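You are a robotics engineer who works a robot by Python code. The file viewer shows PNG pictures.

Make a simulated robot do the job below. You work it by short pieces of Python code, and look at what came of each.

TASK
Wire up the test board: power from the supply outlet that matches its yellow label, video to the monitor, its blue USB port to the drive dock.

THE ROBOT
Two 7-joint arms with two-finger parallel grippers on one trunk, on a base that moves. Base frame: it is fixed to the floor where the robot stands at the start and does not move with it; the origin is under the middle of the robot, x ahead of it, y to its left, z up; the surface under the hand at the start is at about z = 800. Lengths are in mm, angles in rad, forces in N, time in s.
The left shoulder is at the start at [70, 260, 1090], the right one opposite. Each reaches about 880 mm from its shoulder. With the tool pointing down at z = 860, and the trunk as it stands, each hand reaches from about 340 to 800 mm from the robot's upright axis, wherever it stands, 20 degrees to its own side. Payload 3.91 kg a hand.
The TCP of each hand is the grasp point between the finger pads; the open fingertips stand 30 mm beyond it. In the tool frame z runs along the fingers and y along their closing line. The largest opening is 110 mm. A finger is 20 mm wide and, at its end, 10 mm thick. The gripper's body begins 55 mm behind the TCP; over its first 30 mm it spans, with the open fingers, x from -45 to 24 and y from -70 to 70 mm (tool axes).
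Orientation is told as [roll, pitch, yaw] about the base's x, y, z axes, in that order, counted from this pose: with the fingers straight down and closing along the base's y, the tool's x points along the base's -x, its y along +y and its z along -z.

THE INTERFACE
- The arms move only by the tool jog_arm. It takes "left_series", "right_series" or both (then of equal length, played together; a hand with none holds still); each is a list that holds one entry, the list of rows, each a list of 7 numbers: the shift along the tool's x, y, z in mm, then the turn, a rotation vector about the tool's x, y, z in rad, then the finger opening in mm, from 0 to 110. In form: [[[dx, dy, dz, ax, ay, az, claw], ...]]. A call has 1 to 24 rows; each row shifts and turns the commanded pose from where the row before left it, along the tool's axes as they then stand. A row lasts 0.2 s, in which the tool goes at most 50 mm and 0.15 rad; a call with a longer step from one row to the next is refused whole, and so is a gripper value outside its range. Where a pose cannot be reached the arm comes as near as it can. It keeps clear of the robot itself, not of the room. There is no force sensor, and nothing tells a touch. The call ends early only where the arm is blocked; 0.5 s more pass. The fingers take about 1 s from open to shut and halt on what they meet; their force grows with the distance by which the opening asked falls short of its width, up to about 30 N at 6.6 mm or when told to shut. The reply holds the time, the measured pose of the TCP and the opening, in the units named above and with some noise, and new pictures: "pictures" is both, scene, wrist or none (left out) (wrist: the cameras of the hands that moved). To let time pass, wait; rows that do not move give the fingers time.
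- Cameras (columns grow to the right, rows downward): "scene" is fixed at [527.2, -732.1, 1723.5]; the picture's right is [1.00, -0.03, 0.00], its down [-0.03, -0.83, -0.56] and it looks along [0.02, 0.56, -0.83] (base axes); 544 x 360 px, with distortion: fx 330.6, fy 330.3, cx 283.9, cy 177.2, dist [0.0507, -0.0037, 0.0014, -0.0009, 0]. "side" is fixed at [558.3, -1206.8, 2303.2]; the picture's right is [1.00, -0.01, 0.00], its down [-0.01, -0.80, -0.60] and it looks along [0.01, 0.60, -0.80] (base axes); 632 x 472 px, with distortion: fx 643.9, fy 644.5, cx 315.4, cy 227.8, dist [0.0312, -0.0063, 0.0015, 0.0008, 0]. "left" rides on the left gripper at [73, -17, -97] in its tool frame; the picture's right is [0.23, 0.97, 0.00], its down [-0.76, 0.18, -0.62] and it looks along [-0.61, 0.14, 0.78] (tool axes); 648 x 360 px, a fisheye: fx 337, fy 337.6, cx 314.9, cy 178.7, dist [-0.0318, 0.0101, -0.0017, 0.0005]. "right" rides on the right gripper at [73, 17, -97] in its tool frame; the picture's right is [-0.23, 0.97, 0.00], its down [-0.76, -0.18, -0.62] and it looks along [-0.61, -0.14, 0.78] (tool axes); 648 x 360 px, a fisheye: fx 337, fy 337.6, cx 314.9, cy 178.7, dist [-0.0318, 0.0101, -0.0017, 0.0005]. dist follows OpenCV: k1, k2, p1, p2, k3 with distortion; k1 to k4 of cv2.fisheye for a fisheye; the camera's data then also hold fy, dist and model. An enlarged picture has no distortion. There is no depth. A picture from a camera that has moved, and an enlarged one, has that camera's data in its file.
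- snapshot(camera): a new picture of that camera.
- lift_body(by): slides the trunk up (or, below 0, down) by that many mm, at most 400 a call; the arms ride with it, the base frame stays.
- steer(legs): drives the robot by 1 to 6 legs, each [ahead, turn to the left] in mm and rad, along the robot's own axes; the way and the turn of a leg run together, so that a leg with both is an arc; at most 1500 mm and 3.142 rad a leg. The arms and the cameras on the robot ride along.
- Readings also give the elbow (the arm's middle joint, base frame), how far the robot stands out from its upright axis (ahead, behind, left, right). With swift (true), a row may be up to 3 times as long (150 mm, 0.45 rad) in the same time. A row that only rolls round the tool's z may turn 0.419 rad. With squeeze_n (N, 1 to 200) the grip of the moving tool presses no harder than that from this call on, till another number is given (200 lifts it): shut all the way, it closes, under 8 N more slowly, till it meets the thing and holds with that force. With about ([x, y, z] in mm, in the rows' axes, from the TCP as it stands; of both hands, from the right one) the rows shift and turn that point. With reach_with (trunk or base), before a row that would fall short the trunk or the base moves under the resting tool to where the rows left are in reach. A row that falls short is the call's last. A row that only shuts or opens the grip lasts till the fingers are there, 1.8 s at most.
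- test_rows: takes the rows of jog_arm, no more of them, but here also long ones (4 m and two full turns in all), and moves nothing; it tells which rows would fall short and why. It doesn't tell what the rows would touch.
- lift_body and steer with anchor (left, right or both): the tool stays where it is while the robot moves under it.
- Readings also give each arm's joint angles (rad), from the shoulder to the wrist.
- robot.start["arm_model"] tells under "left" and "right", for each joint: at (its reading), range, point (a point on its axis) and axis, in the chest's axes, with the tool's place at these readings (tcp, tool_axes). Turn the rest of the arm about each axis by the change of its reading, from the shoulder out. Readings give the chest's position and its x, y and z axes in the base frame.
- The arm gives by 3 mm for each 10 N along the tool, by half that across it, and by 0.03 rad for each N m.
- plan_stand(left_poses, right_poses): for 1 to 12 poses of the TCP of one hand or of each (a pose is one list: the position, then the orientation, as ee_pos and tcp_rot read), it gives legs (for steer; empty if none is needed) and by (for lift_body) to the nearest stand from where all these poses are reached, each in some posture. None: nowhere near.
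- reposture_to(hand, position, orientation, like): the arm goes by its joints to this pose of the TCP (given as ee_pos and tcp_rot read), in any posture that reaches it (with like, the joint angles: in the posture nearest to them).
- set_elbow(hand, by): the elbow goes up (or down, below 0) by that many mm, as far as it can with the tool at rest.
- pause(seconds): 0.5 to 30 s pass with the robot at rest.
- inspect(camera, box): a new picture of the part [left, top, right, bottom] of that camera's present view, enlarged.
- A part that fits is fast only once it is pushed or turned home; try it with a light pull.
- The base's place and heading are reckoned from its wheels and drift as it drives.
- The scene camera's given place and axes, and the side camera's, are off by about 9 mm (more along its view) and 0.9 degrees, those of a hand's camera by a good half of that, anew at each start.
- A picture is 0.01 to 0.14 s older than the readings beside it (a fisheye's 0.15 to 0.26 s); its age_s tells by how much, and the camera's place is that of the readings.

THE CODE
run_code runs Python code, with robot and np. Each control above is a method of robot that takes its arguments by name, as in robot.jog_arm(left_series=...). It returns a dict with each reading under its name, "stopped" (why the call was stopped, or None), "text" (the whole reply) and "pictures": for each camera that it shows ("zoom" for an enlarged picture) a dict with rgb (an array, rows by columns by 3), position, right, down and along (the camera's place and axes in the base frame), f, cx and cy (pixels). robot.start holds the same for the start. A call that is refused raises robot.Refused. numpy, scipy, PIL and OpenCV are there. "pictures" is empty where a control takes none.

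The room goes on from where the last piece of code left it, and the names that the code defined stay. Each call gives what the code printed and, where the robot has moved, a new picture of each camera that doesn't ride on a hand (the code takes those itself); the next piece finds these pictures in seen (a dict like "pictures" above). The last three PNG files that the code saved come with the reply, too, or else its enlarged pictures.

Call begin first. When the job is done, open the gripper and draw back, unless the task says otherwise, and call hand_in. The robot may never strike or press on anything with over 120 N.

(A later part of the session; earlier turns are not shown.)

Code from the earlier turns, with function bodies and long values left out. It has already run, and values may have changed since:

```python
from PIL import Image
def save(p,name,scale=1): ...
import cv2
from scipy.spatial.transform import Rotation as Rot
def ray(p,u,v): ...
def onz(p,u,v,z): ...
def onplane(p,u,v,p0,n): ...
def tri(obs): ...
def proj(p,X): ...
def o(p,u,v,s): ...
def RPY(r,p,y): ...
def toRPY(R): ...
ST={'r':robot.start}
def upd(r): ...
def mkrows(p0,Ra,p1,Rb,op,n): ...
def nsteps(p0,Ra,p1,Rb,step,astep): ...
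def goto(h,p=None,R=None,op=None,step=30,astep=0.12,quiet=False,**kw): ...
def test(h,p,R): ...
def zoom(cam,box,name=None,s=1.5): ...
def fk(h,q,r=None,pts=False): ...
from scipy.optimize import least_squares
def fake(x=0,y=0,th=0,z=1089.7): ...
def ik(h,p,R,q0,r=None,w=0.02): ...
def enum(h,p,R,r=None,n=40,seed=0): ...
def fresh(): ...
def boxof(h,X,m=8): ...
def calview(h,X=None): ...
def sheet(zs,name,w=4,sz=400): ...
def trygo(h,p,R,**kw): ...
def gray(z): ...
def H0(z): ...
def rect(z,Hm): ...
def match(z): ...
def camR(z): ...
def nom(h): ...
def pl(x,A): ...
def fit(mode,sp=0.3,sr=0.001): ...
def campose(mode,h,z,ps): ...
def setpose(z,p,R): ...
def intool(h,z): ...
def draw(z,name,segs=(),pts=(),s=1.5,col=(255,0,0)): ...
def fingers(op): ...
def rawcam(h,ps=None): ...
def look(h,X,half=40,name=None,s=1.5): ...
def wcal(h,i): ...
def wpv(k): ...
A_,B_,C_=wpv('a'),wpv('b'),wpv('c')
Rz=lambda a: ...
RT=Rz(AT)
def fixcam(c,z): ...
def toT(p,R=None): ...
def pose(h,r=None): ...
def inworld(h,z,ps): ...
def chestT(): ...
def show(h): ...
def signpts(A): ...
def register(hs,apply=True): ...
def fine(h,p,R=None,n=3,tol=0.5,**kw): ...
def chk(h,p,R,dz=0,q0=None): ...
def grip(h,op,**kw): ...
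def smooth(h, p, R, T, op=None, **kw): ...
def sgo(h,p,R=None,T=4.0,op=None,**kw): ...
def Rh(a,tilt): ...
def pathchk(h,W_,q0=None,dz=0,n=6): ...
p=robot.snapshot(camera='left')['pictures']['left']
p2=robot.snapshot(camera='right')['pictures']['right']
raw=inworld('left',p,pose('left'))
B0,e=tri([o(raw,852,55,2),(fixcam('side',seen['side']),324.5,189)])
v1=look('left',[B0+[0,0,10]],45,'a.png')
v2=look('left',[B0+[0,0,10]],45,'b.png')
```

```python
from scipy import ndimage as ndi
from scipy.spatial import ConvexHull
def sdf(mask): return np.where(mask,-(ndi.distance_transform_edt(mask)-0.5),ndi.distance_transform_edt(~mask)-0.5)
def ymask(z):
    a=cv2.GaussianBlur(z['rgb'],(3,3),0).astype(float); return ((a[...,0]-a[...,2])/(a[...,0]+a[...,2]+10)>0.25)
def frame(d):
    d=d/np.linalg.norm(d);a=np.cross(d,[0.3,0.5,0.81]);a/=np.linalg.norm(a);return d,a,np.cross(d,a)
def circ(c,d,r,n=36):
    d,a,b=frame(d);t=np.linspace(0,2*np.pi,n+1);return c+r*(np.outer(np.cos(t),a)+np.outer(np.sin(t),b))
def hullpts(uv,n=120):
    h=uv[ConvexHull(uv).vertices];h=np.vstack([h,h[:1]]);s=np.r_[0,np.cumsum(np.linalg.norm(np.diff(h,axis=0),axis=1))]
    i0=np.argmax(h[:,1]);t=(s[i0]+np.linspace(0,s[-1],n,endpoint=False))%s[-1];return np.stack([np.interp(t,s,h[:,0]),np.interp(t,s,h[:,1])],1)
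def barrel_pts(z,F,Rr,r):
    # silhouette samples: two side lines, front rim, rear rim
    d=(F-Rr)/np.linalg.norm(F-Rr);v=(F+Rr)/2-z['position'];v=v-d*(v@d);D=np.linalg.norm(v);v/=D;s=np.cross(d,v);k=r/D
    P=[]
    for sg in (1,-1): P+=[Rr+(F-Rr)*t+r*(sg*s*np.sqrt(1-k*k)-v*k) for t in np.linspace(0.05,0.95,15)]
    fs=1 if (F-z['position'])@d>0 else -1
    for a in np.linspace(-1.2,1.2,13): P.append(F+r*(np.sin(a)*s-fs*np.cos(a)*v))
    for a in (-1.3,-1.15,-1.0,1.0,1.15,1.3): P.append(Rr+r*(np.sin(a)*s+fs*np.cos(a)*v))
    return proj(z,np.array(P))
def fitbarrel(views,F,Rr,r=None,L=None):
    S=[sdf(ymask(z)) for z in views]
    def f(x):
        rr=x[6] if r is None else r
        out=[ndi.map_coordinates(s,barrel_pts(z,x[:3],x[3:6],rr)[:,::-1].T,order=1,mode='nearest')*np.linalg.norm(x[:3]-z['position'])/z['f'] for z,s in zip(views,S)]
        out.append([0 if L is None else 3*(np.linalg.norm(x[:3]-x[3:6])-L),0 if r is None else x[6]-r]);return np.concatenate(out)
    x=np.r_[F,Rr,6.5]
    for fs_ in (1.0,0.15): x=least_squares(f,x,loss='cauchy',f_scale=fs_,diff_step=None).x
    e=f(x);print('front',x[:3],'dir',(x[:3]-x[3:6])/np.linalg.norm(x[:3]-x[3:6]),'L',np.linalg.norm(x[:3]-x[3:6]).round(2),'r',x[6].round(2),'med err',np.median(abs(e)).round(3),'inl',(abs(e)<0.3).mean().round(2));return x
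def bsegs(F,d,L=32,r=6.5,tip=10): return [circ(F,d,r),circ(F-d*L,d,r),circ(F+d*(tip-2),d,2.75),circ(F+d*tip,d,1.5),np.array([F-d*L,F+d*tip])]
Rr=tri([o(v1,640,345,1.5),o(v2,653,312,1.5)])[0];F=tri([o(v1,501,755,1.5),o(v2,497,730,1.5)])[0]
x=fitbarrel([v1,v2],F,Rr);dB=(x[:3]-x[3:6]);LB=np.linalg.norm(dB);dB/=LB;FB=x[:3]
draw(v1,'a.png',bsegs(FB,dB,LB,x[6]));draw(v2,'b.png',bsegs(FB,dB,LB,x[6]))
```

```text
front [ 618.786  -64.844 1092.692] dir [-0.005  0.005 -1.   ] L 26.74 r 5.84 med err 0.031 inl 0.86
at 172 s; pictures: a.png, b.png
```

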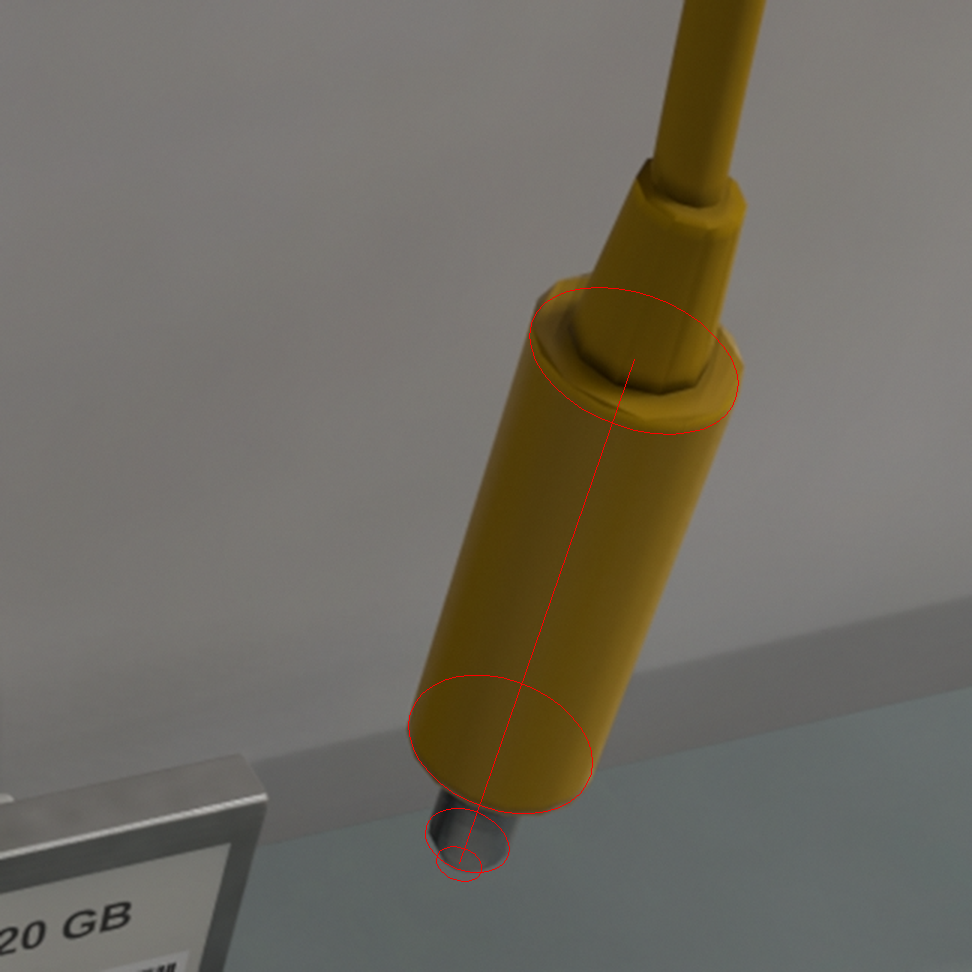

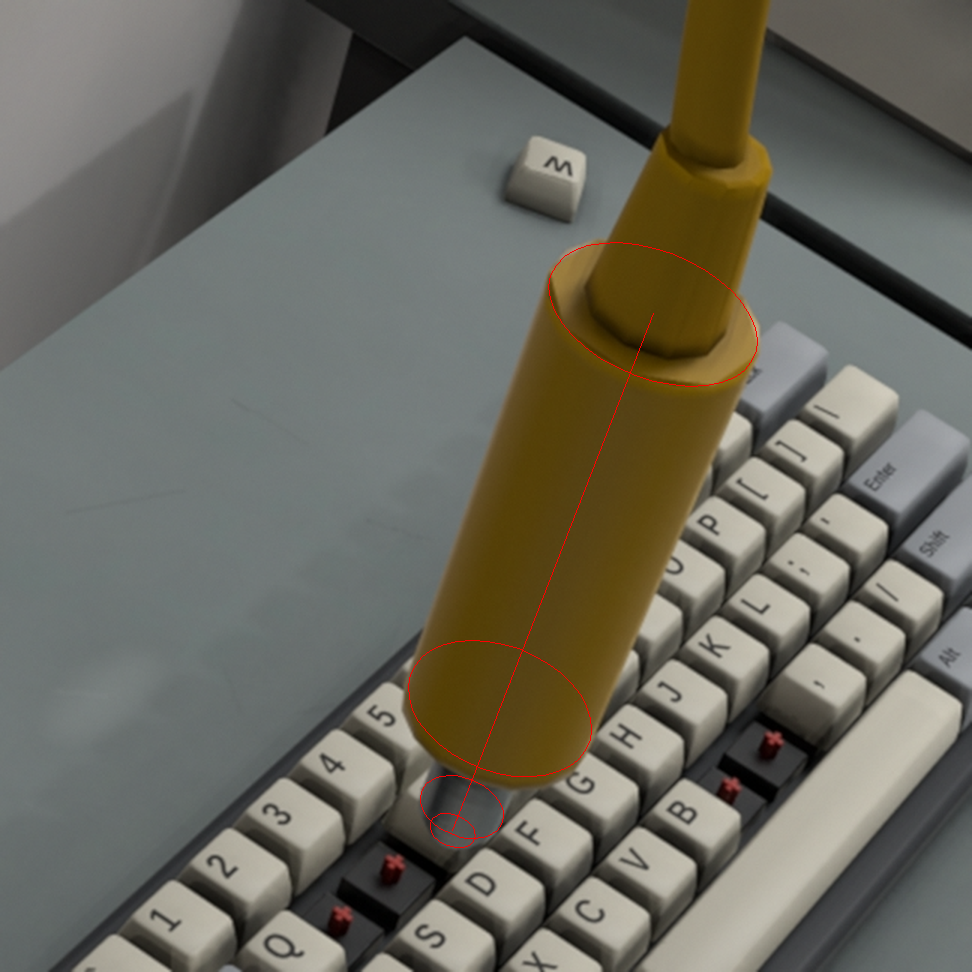

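```python
TILT=0.436
Rg=Rh(-0.85,TILT);hd=np.array([np.cos(-0.85),np.sin(-0.85),0])
G=FB+[0,0,18];Pg=G-21*Rg[:,2]
trygo('left',Pg-35*hd,Rg,op=50)
fine('left',Pg,Rg,step=15,n=2,tol=0.8)
v3=look('left',[G],60,'a.png');x=fitbarrel([v3],FB,FB-dB*28,5.85,28)
p_,R_=pose('left');print('in tool',R_.T@(x[:3]-p_),R_.T@(x[3:6]-p_))
```

```text
left t 172.6 [ 583.7  -26.4 1117.4] [-0.008  1.126  2.287] op 49.8 q [ 1.2   0.56 -2.    2.15  0.32 -0.78 -2.  ] elb [ 481.  396. 1292.]
left t 174.2 [ 608.2  -50.9 1119.6] [0.005 1.134 2.297] op 49.8 q [ 1.22  0.48 -1.97  2.05  0.25 -0.76 -1.9 ] elb [ 495.  373. 1295.]
front [ 620.151  -67.073 1090.177] dir [ 0.003 -0.002 -1.   ] L 28.0 r 5.85 med err 0.034 inl 1.0
in tool [-18.194   1.667  30.589] [ 7.138  1.767 18.659]
at 174 s; pictures: scene, side, a.png
```

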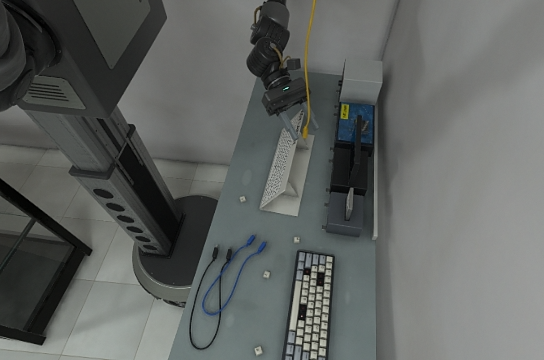

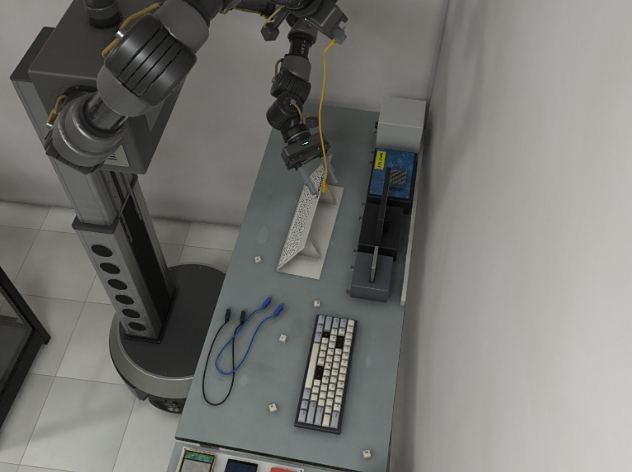

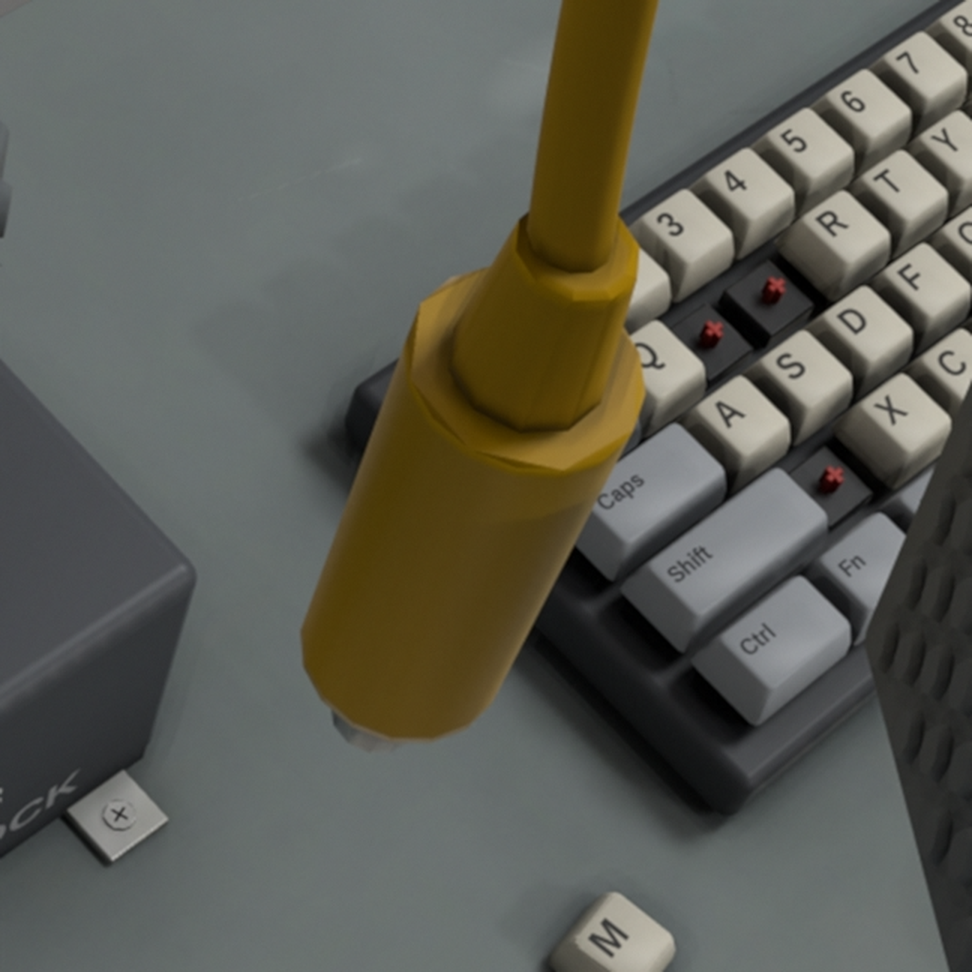

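```python
rows=[[0,0,0,0,0,0,float(v)] for v in (40,30,22,17,13)]
upd(robot.jog_arm(left_series=[rows])); grip('left',0)
fresh(); v4=look('left',[G],60,'a.png')
p=robot.snapshot(camera='left')['pictures']['left']; save(p,'b.png',2)
```

```text
left t 177.1 [ 608.4  -50.8 1119.2] [0.008 1.134 2.301] op 10.6 q [ 1.23  0.48 -1.98  2.05  0.26 -0.76 -1.9 ] elb [ 495.  367. 1301.]
at 178 s; pictures: scene, side, a.png, b.png
```

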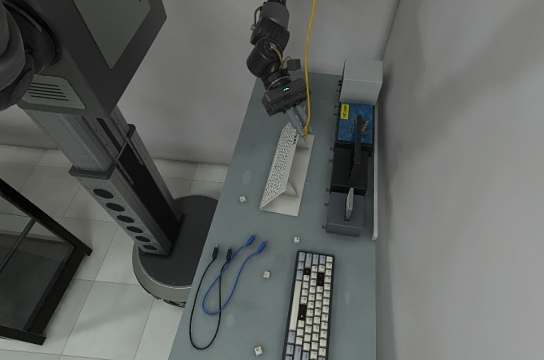

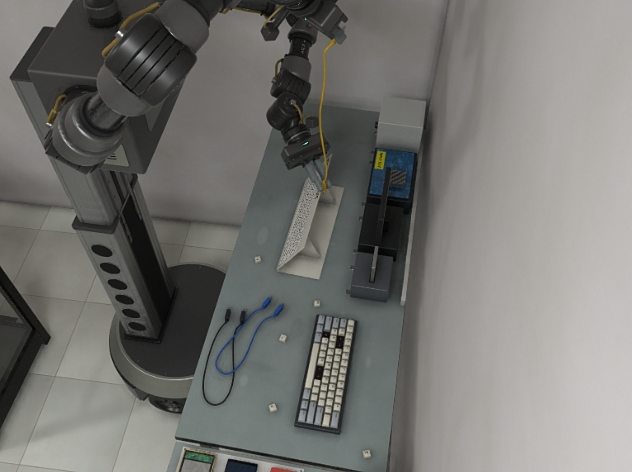

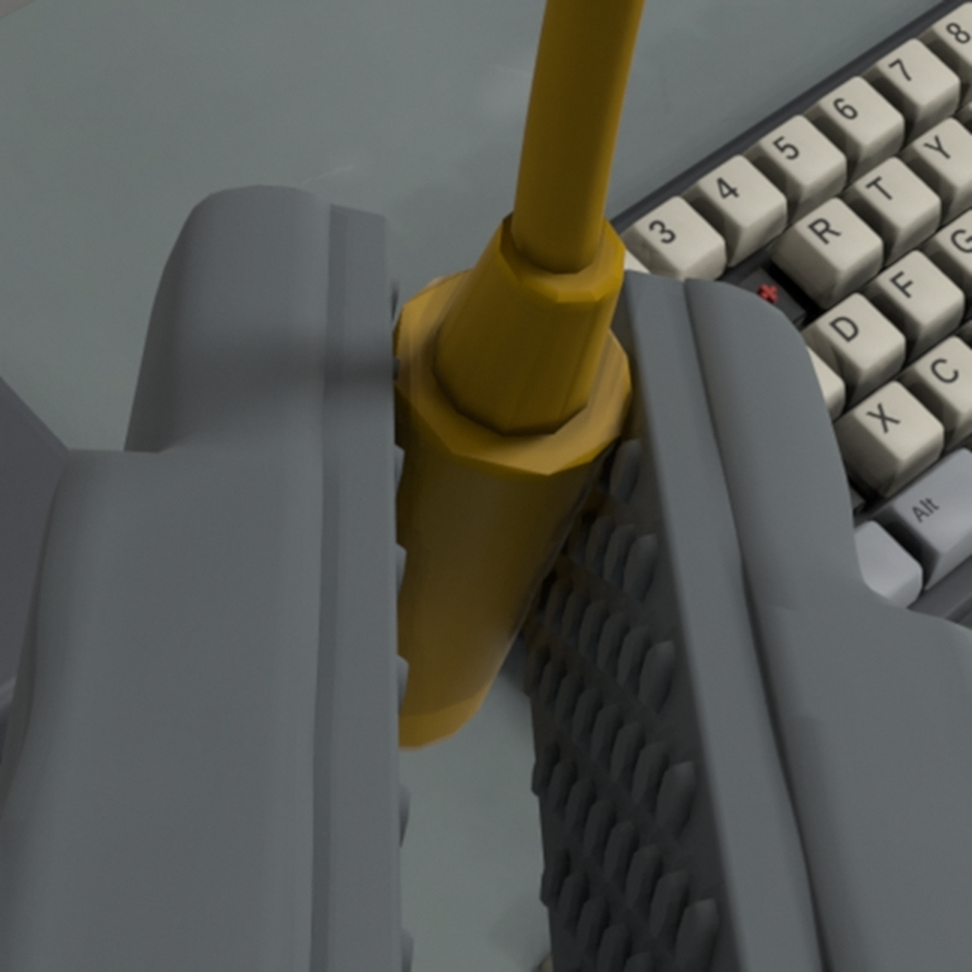

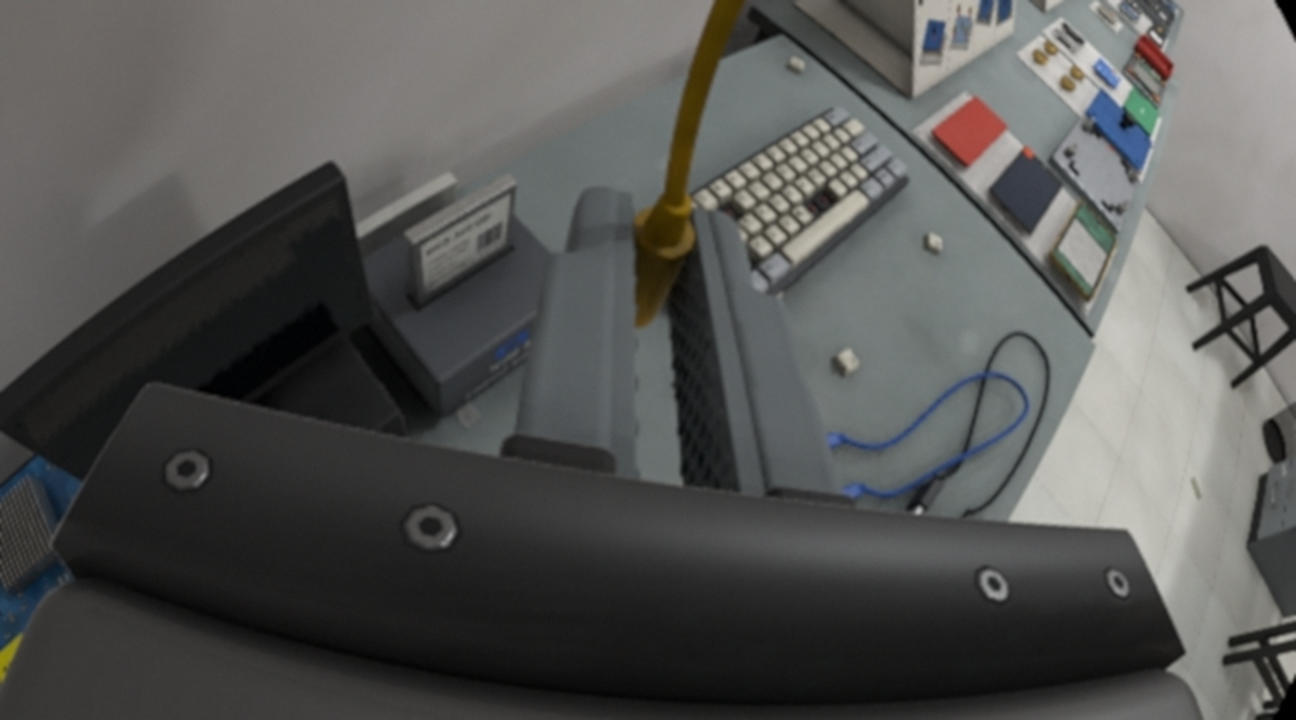

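```python
def dual(pl_,Rl,pr_,Rr_,T=4.0,exl=(18,0,14),exr=(26,0,25),maxd=385):
    a=smooth('left',pl_,Rl,T);b=smooth('right',pr_,Rr_,T)
    d=np.linalg.norm(np.array(pl_)+Rl@exl-np.array(pr_)-Rr_@exr)
    if d>maxd: print('too far',d);return False
    t=robot.test_rows(left_series=[a],right_series=[b])['text']
    if 'every' not in t: print(t);return False
    upd(robot.jog_arm(left_series=[a],right_series=[b]));show('left');show('right');print('span',round(d));return not ST['r']['stopped']
ok=dual([620,-20,1150],Rh(-0.8,0.8),[620,-270,1380],RPY(0,0,1.6))
if ok: ok=dual([630,60,1280],Rh(-0.8,1.3),[630,-260,1280],RPY(0,0,2.9))
if ok: ok=dual([630,60,1380],Rh(-0.8,1.57),[640,-230,1220],Rh(0.8,1.57))
```

```text
left t 182.0 [ 616.7  -20.  1148.7] [0.003 0.778 2.337] op 10.5 q [ 1.64  0.38 -2.    2.09 -0.55 -0.66 -1.  ] elb [ 535.  339. 1434.]
right t 182.0 [ 620.2 -270.2 1381.6] [-0.002  0.003  1.602] op 10.6 q [ 2.45  0.43 -2.25  1.83 -1.14  0.69  1.27] elb [ 435. -436. 1685.]
span 330
left t 186.4 [ 631.2   59.3 1281.9] [-0.004  0.268  2.347] op 10.5 q [ 2.08  0.35 -1.94  1.92 -1.03  0.2  -0.78] elb [ 499.  324. 1594.]
right t 186.4 [ 630.5 -260.6 1278.3] [ 0.004 -0.002  2.897] op 10.6 q [ 2.22  0.45 -2.21  1.87 -1.09  0.45  0.05] elb [ 486. -441. 1622.]
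span 312
left t 190.9 [ 629.7   59.4 1379.3] [-0.004  0.001  2.337] op 10.5 q [ 2.31  0.15 -2.05  1.61 -1.2   0.72 -0.98] elb [ 463.  247. 1674.]
right t 190.9 [ 639.6 -229.6 1219.2] [ 0.002  0.002 -2.335] op 10.6 q [ 2.07  0.38 -2.2   1.84 -1.04  0.34 -0.95] elb [ 517. -416. 1581.]
span 310
at 191 s; pictures: scene, side
```

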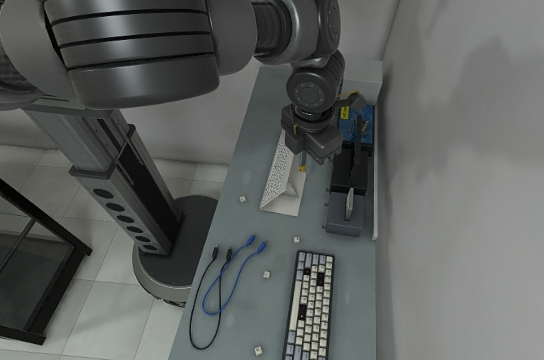

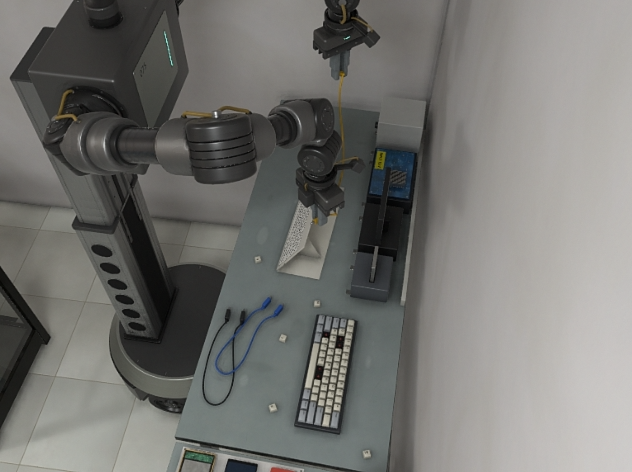

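```python
ok=dual([610,10,1450],Rh(-0.8,1.57),[620,-160,1160],Rh(0.8,1.0))
if ok: ok=dual([600,-20,1490],Rh(-0.8,1.57),[590,-70,1095],Rh(0.8,0.5))
if ok:
    save(robot.snapshot(camera='right')['pictures']['right'],'a.png',1.5)
    grip('right',60)
    trygo('right',[540,-170,1130],Rh(0.8,0.6))
    upd(robot.pause(seconds=3))
    save(robot.snapshot(camera='right')['pictures']['right'],'b.png',1.5)
```

```text
left t 194.9 [ 610.    11.3 1448.8] [0.004 0.003 2.343] op 10.5 q [ 2.46  0.02 -2.06  1.48 -1.2   0.93 -0.98] elb [ 427.  197. 1710.]
right t 194.9 [ 620.4 -160.3 1163.1] [-0.001  0.572 -2.341] op 10.6 q [ 1.84  0.55 -2.13  2.16 -0.66 -0.41 -0.91] elb [ 524. -473. 1500.]
span 313
left t 199.2 [ 601.4  -19.1 1489.8] [0.004 0.003 2.343] op 10.5 q [ 2.54 -0.09 -2.1   1.34 -1.24  1.08 -1.05] elb [ 401.  161. 1723.]
right t 199.2 [ 591.8  -68.8 1093.7] [-0.006  1.07  -2.347] op 10.5 q [ 1.16  0.57 -2.    2.13  0.34 -0.85 -1.98] elb [ 494. -480. 1281.]
span 370
right t 200.2 [ 591.5  -69.2 1093.2] [-0.008  1.068 -2.348] op 59.8 q [ 1.16  0.57 -2.    2.13  0.34 -0.85 -1.98] elb [ 494. -481. 1281.]
right t 201.6 [ 538.8 -170.4 1128.7] [ 0.003  0.972 -2.341] op 59.8 q [ 1.28  0.89 -2.07  2.43  0.19 -0.86 -1.93] elb [ 438. -579. 1336.]
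at 205 s; pictures: scene, side, a.png, b.png
```

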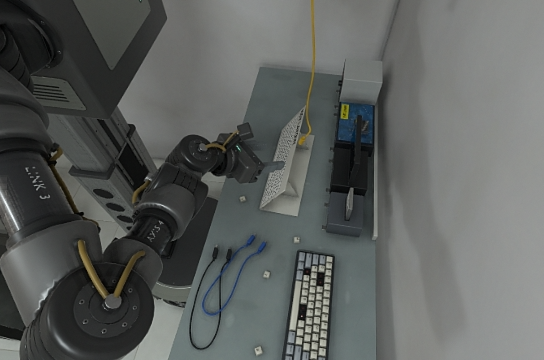

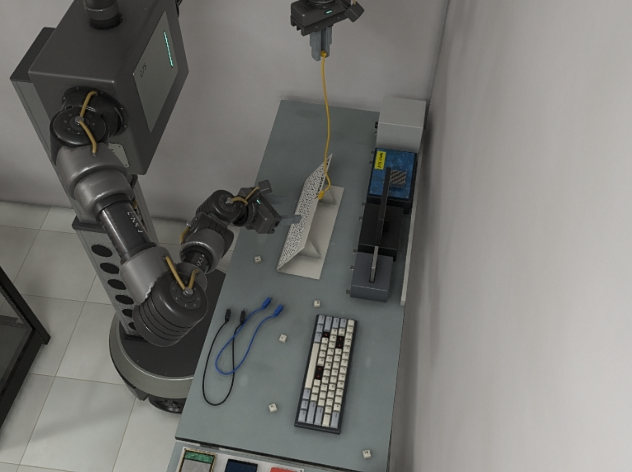

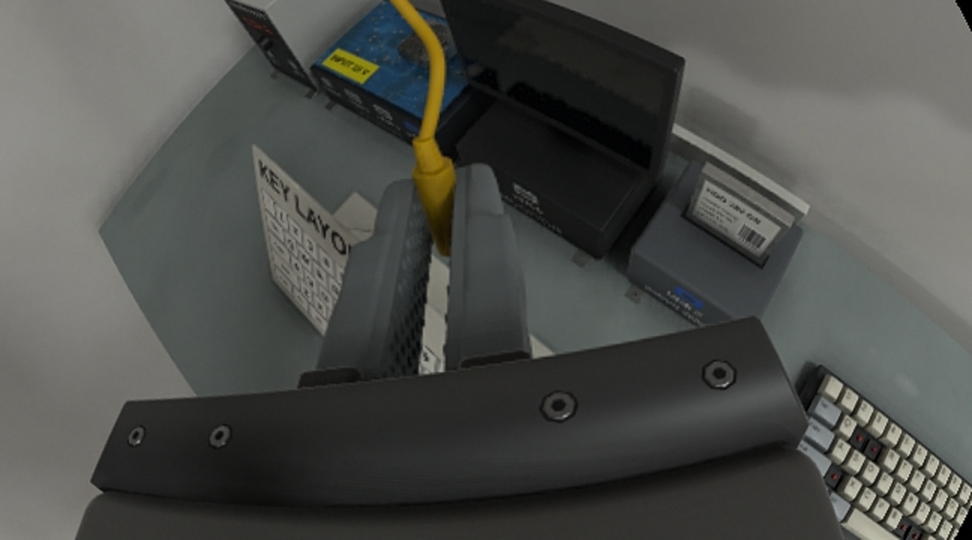

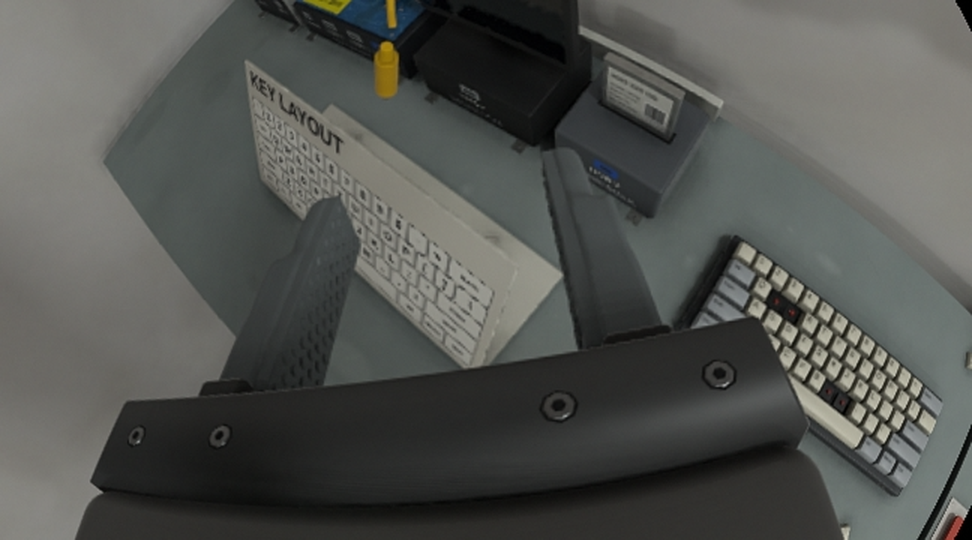

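```python
trygo('right',[560,-260,1250],Rh(0.9,0.6),op=110)
sgo('left',[610,40,1490],RPY(0,0,-2.3),3)
sgo('left',[630,40,1480],RPY(0,-TILT,-0.6),4)
pl_,Rl=pose('left');Gw=pl_+Rl@[-12,0,27]
hd=np.array([np.cos(0.95),np.sin(0.95),0])
trygo('right',Gw-hd*170+[0,0,-30],Rh(0.95,0.1))
trygo('right',Gw-hd*105+[0,0,5],Rh(0.95,0.0))
upd(robot.pause(seconds=3))
w1=look('right',[Gw],50,'a.png');w2=look('left',[Gw],50,'b.png');PSL=pose('left')
```

```text
right t 209.6 [ 561.2 -259.9 1250.5] [-0.004  0.972 -2.249] op 109.5 q [ 1.9   1.23 -2.12  2.48 -0.36 -0.34 -1.48] elb [ 348. -648. 1457.]
Traceback (most recent call last):
  File "code48", line 3, in <module>
    sgo('left',[610,40,1490],RPY(0,0,-2.3),3)
    ~~~^^^^^^^^^^^^^^^^^^^^^^^^^^^^^^^^^^^^^^
  File "code38", line 15, in sgo
    upd(robot.jog_arm(**{h+'_series':[rows]},**kw)); show(h); return True
        ~~~~~~~~~~~~~^^^^^^^^^^^^^^^^^^^^^^^^^^^^^
Refused: row 6 steps farther than a row can; nothing moved
at 210 s; pictures: scene, side
```

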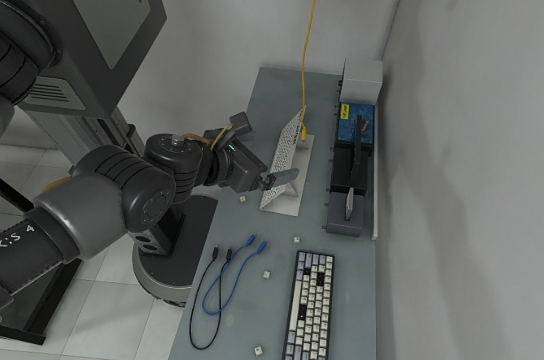

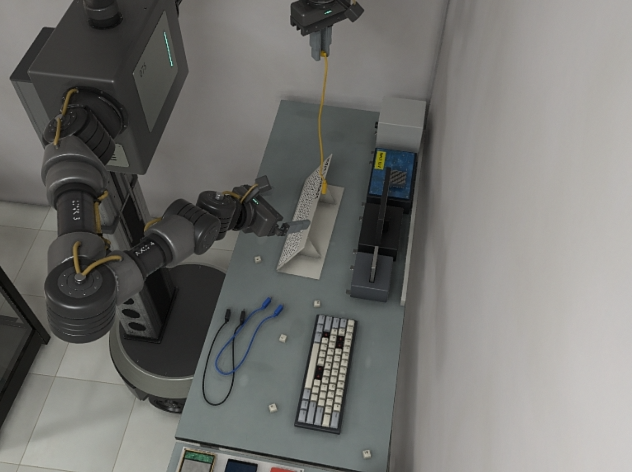

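```python
sgo('left',[610,40,1490],RPY(0,0,-2.3),4.8)
sgo('left',[630,40,1480],RPY(0,-TILT,-0.6),4.8)
pl_,Rl=pose('left');Gw=pl_+Rl@[-12,0,27]
hd=np.array([np.cos(0.95),np.sin(0.95),0])
ok=trygo('right',Gw-hd*170+[0,0,-30],Rh(0.95,0.1))
if ok: ok=trygo('right',Gw-hd*105+[0,0,5],Rh(0.95,0.0))
upd(robot.pause(seconds=3))
if ok: w1=look('right',[Gw],50,'a.png');w2=look('left',[Gw],50,'b.png');PSL=pose('left')
```

```text
left t 217.3 [ 610.    38.1 1489.9] [-0.007  0.002 -2.298] op 10.6 q [ 2.56  0.01 -2.18  1.43 -1.2   1.06  0.55] elb [ 397.  200. 1732.]
left t 222.4 [ 630.    41.2 1478.6] [ 0.    -0.436 -0.601] op 10.6 q [ 2.35  0.35 -1.7   1.77 -1.24  0.42  2.5 ] elb [ 435.  322. 1680.]
[ 549.442 -109.708 1429.194] right hand would fall short: row 2, 3, 4, 5, 6 (row 2: joint 3, 4 at its end (1 is at the shoulder); short by 38.0 mm and 0.087 rad; the last pose is in reach with the trunk moved by -100.0 mm; with reach_with the robot looks for a place from which the rows are in reach)
at 225 s; pictures: scene, side
```

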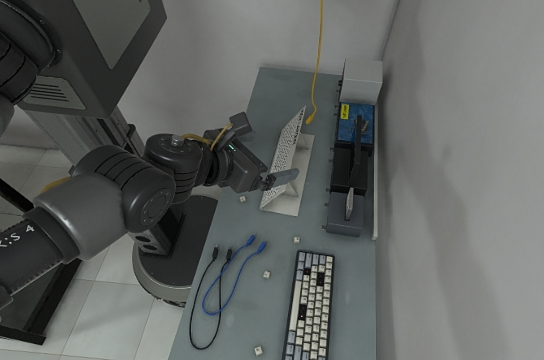

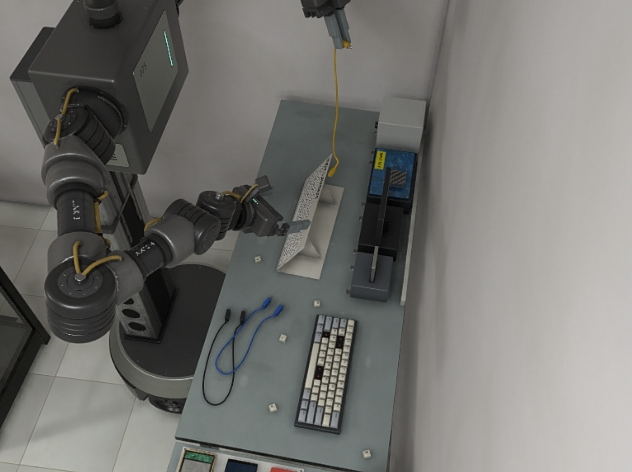

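```python
sgo('left',[700,80,1490],RPY(0,-TILT,-0.5),3)
pl_,Rl=pose('left');Gw=pl_+Rl@[-12,0,27]
hd=np.array([np.cos(1.05),np.sin(1.05),0])
ok=trygo('right',[660,-110,1350],Rh(1.0,0.4))
if ok: ok=trygo('right',Gw-hd*105+[0,0,5],Rh(1.05,0.0))
upd(robot.pause(seconds=3))
if ok: w1=look('right',[Gw],50,'a.png');w2=look('left',[Gw],50,'b.png');PSL=pose('left')
```

```text
left t 228.7 [ 699.6   79.8 1490.4] [ 0.005 -0.442 -0.501] op 10.5 q [ 2.34  0.32 -1.83  1.5  -1.25  0.44  2.32] elb [ 444.  314. 1674.]
right t 230.7 [ 657.2 -108.5 1352.8] [ 0.007  1.172 -2.131] op 109.5 q [ 1.9   0.77 -1.92  2.18 -0.24 -0.32 -1.29] elb [ 475. -540. 1509.]
right t 232.5 [ 665.   -22.5 1474.9] [-0.178  1.567 -2.264] op 109.5 q [ 1.85  0.61 -1.76  2.09  0.05 -0.43 -1.36] elb [ 508. -488. 1511.]
at 236 s; pictures: scene, side, a.png, b.png
```

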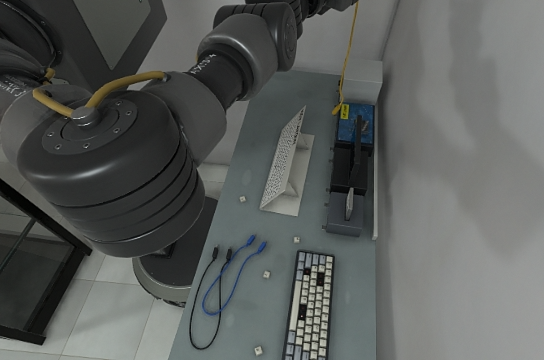

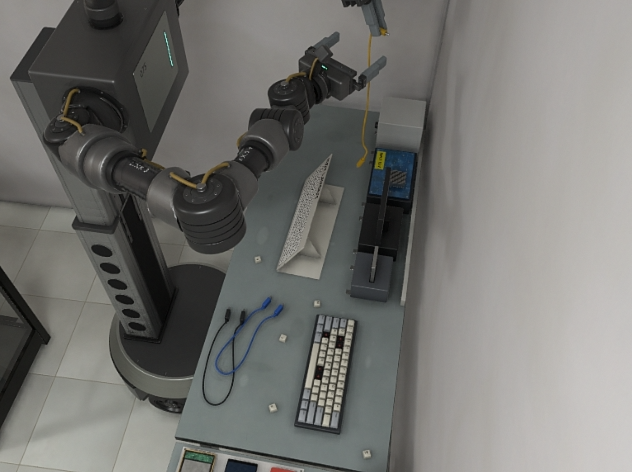

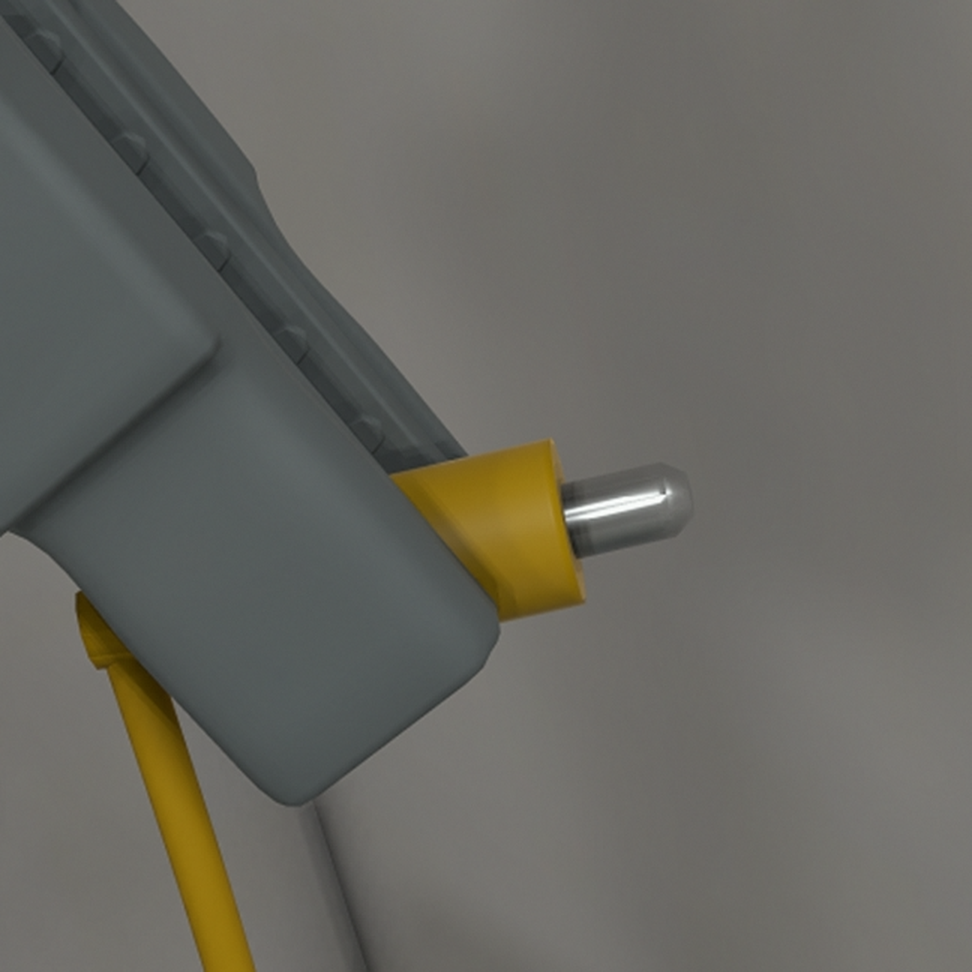

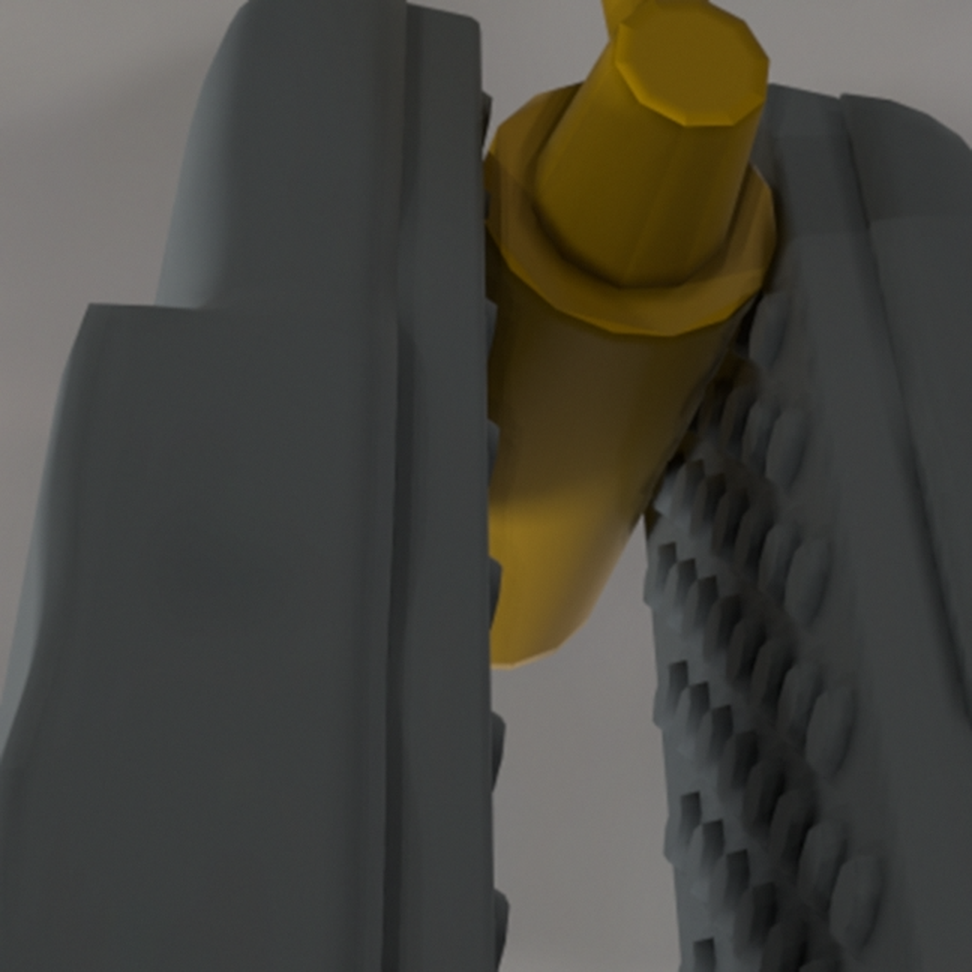

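```python
def rel(z,ps):
    p,R=ps; return setpose(z,R.T@(z['position']-p),R.T@camR(z))
w1t=rel(w1,PSL); w2t=intool('left',w2)
Ft=onplane(*o(w1t,569,521,1.5),[0,0,0],[0,1,0]);Tt=onplane(*o(w1t,688,498,1.5),[0,0,0],[0,1,0]);Et=onplane(*o(w1t,91,630,1.5),[0,0,0],[0,1,0])
print(Ft,Tt,Et,np.linalg.norm(Tt-Ft),np.linalg.norm(Ft-Et)); dt=(Tt-Et)/np.linalg.norm(Tt-Et);print(dt,np.arcsin(dt[2]))
print('dia',np.linalg.norm(onplane(*o(w1t,551,438,1.5),[0,0,0],[0,1,0])-onplane(*o(w1t,586,602,1.5),[0,0,0],[0,1,0])),'pin',np.linalg.norm(onplane(*o(w1t,662,463,1.5),[0,0,0],[0,1,0])-onplane(*o(w1t,678,537,1.5),[0,0,0],[0,1,0])))
draw(w1t,'a.png',bsegs(Ft,dt,28,5.9,9)+fingers(10.6)+fingers(30.6));draw(w2t,'b.png',bsegs(Ft,dt,28,5.9,9)+[circ(Et,dt,2.75)]+fingers(12))
```

```text
[-16.518   0.     30.527] [-24.476   0.     34.63 ] [17.101  0.    14.619] 8.953063740573473 37.1924866290937
[-0.901  0.     0.434] 0.44856503908445294
dia 12.751320734827283 pin 5.73605251922521
at 236 s; pictures: a.png, b.png
```

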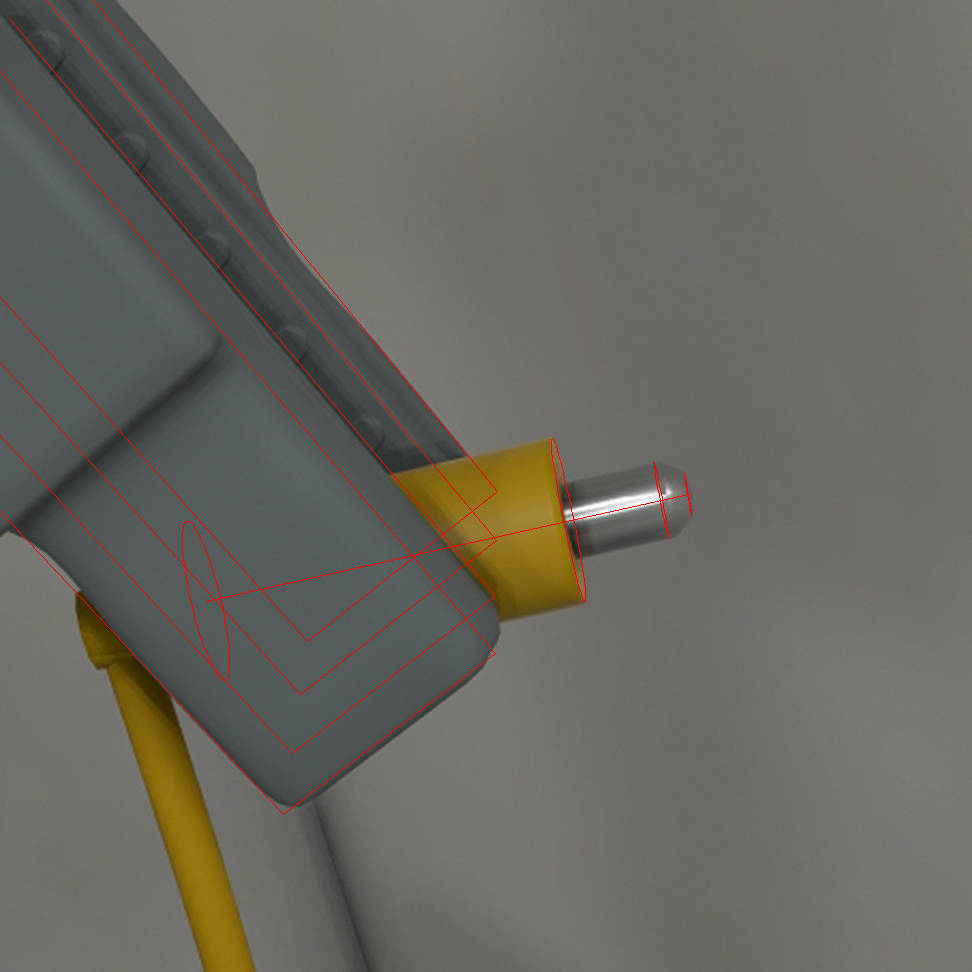

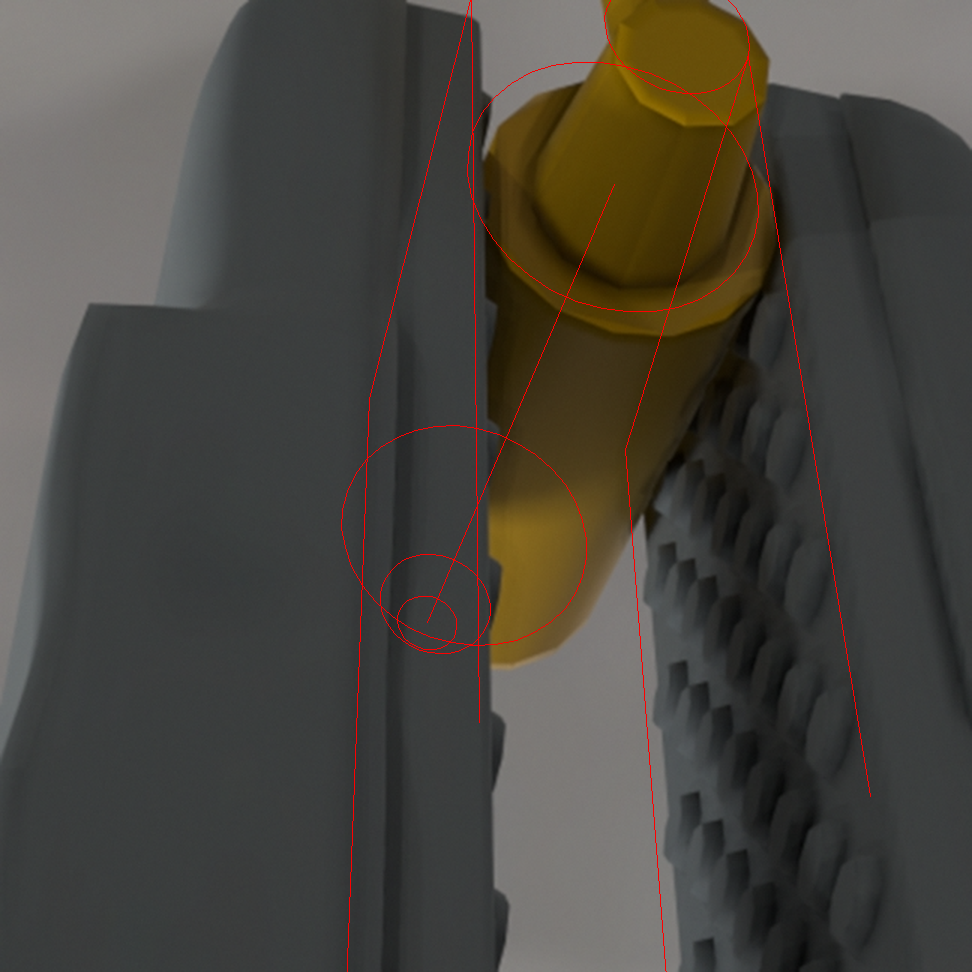

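```python
PLUG={'left':dict(F=np.array([-17.05,0.8,29.95]),tilt=0.445)}
NF=714.7
def oldT(z): return setpose(z,RT.T@z['position'],RT.T@camR(z))
def facetex(z,t0,t1,z0,z1,ppm=8,n=None):
    n=NF if n is None else n
    w,h=int((t1-t0)*ppm),int((z1-z0)*ppm)
    c=np.float32([[0,0],[w,0],[w,h],[0,h]]);X=np.array([[n,t1-u/ppm,z1-v/ppm] for u,v in c])
    Hm=cv2.getPerspectiveTransform(c,np.float32(proj(z,X)))
    return cv2.warpPerspective(z['rgb'],Hm,(w,h),flags=cv2.INTER_CUBIC|cv2.WARP_INVERSE_MAP)
At,Bt,Ct=oldT(A_),oldT(B_),oldT(C_)
Image.fromarray(np.vstack([facetex(Bt,330,470,800,870),facetex(At,200,340,800,870)])).save('a.png')
trygo('right',[640,-200,1400],Rh(0.9,0.8)); trygo('right',[600,-300,1450],Rh(0.6,1.57))
W_=[([620,300,1420],RPY(0,-0.445,-0.3))]
pathchk('left',W_)
pathchk('left',[([620,300,1290],RPY(0,-0.445,-0.3)),([530,310,1180],RPY(0,-0.445,-0.3))],dz=-150)
pathchk('left',[([530,310,1050],RPY(0,-0.445,-0.3)),([600,375,900],RPY(0,-0.445,0)),([686,375,865],RPY(0,-0.445,0))],dz=-330)
```

```text
right t 237.8 [ 640.4 -200.2 1400. ] [ 0.004  0.778 -2.245] op 109.5 q [ 2.28  0.81 -1.96  2.15 -0.73  0.08 -0.96] elb [ 418. -553. 1603.]
right t 239.8 [ 601.  -298.3 1451.3] [-0.006 -0.001 -2.538] op 109.5 q [ 2.58  0.46 -2.24  1.76 -1.3   0.83 -1.04] elb [ 394. -451. 1712.]
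[ 620.  300. 1420.] err 0.0 [ 2.39  0.92 -1.9   1.98 -1.34  0.29  2.34] elb [ 347.  500. 1606.] t range 349.0 500.0
[ 620.  300. 1290.] err 0.0 [ 2.43  0.9  -1.89  1.94 -1.37  0.33  2.32] elb [ 345.  495. 1466.] t range 348.0 495.0
[ 530.  310. 1180.] err 0.0 [ 2.36  1.14 -1.93  2.43 -1.31  0.12  2.56] elb [ 304.  548. 1401.] t range 506.0 548.0
[ 530.  310. 1050.] err 0.0 [ 2.45  1.11 -1.85  2.36 -1.39  0.27  2.54] elb [ 298.  542. 1241.] t range 360.0 542.0
[600. 375. 900.] err 0.0 [ 2.06  1.14 -2.04  2.15 -1.18 -0.21  2.51] elb [ 334.  550. 1169.] t range 545.0 551.0
[686. 375. 865.] err 0.0 [ 1.9   0.98 -2.05  1.81 -1.01 -0.18  2.34] elb [ 393.  517. 1160.] t range 517.0 545.0
at 240 s; pictures: scene, side, a.png
```

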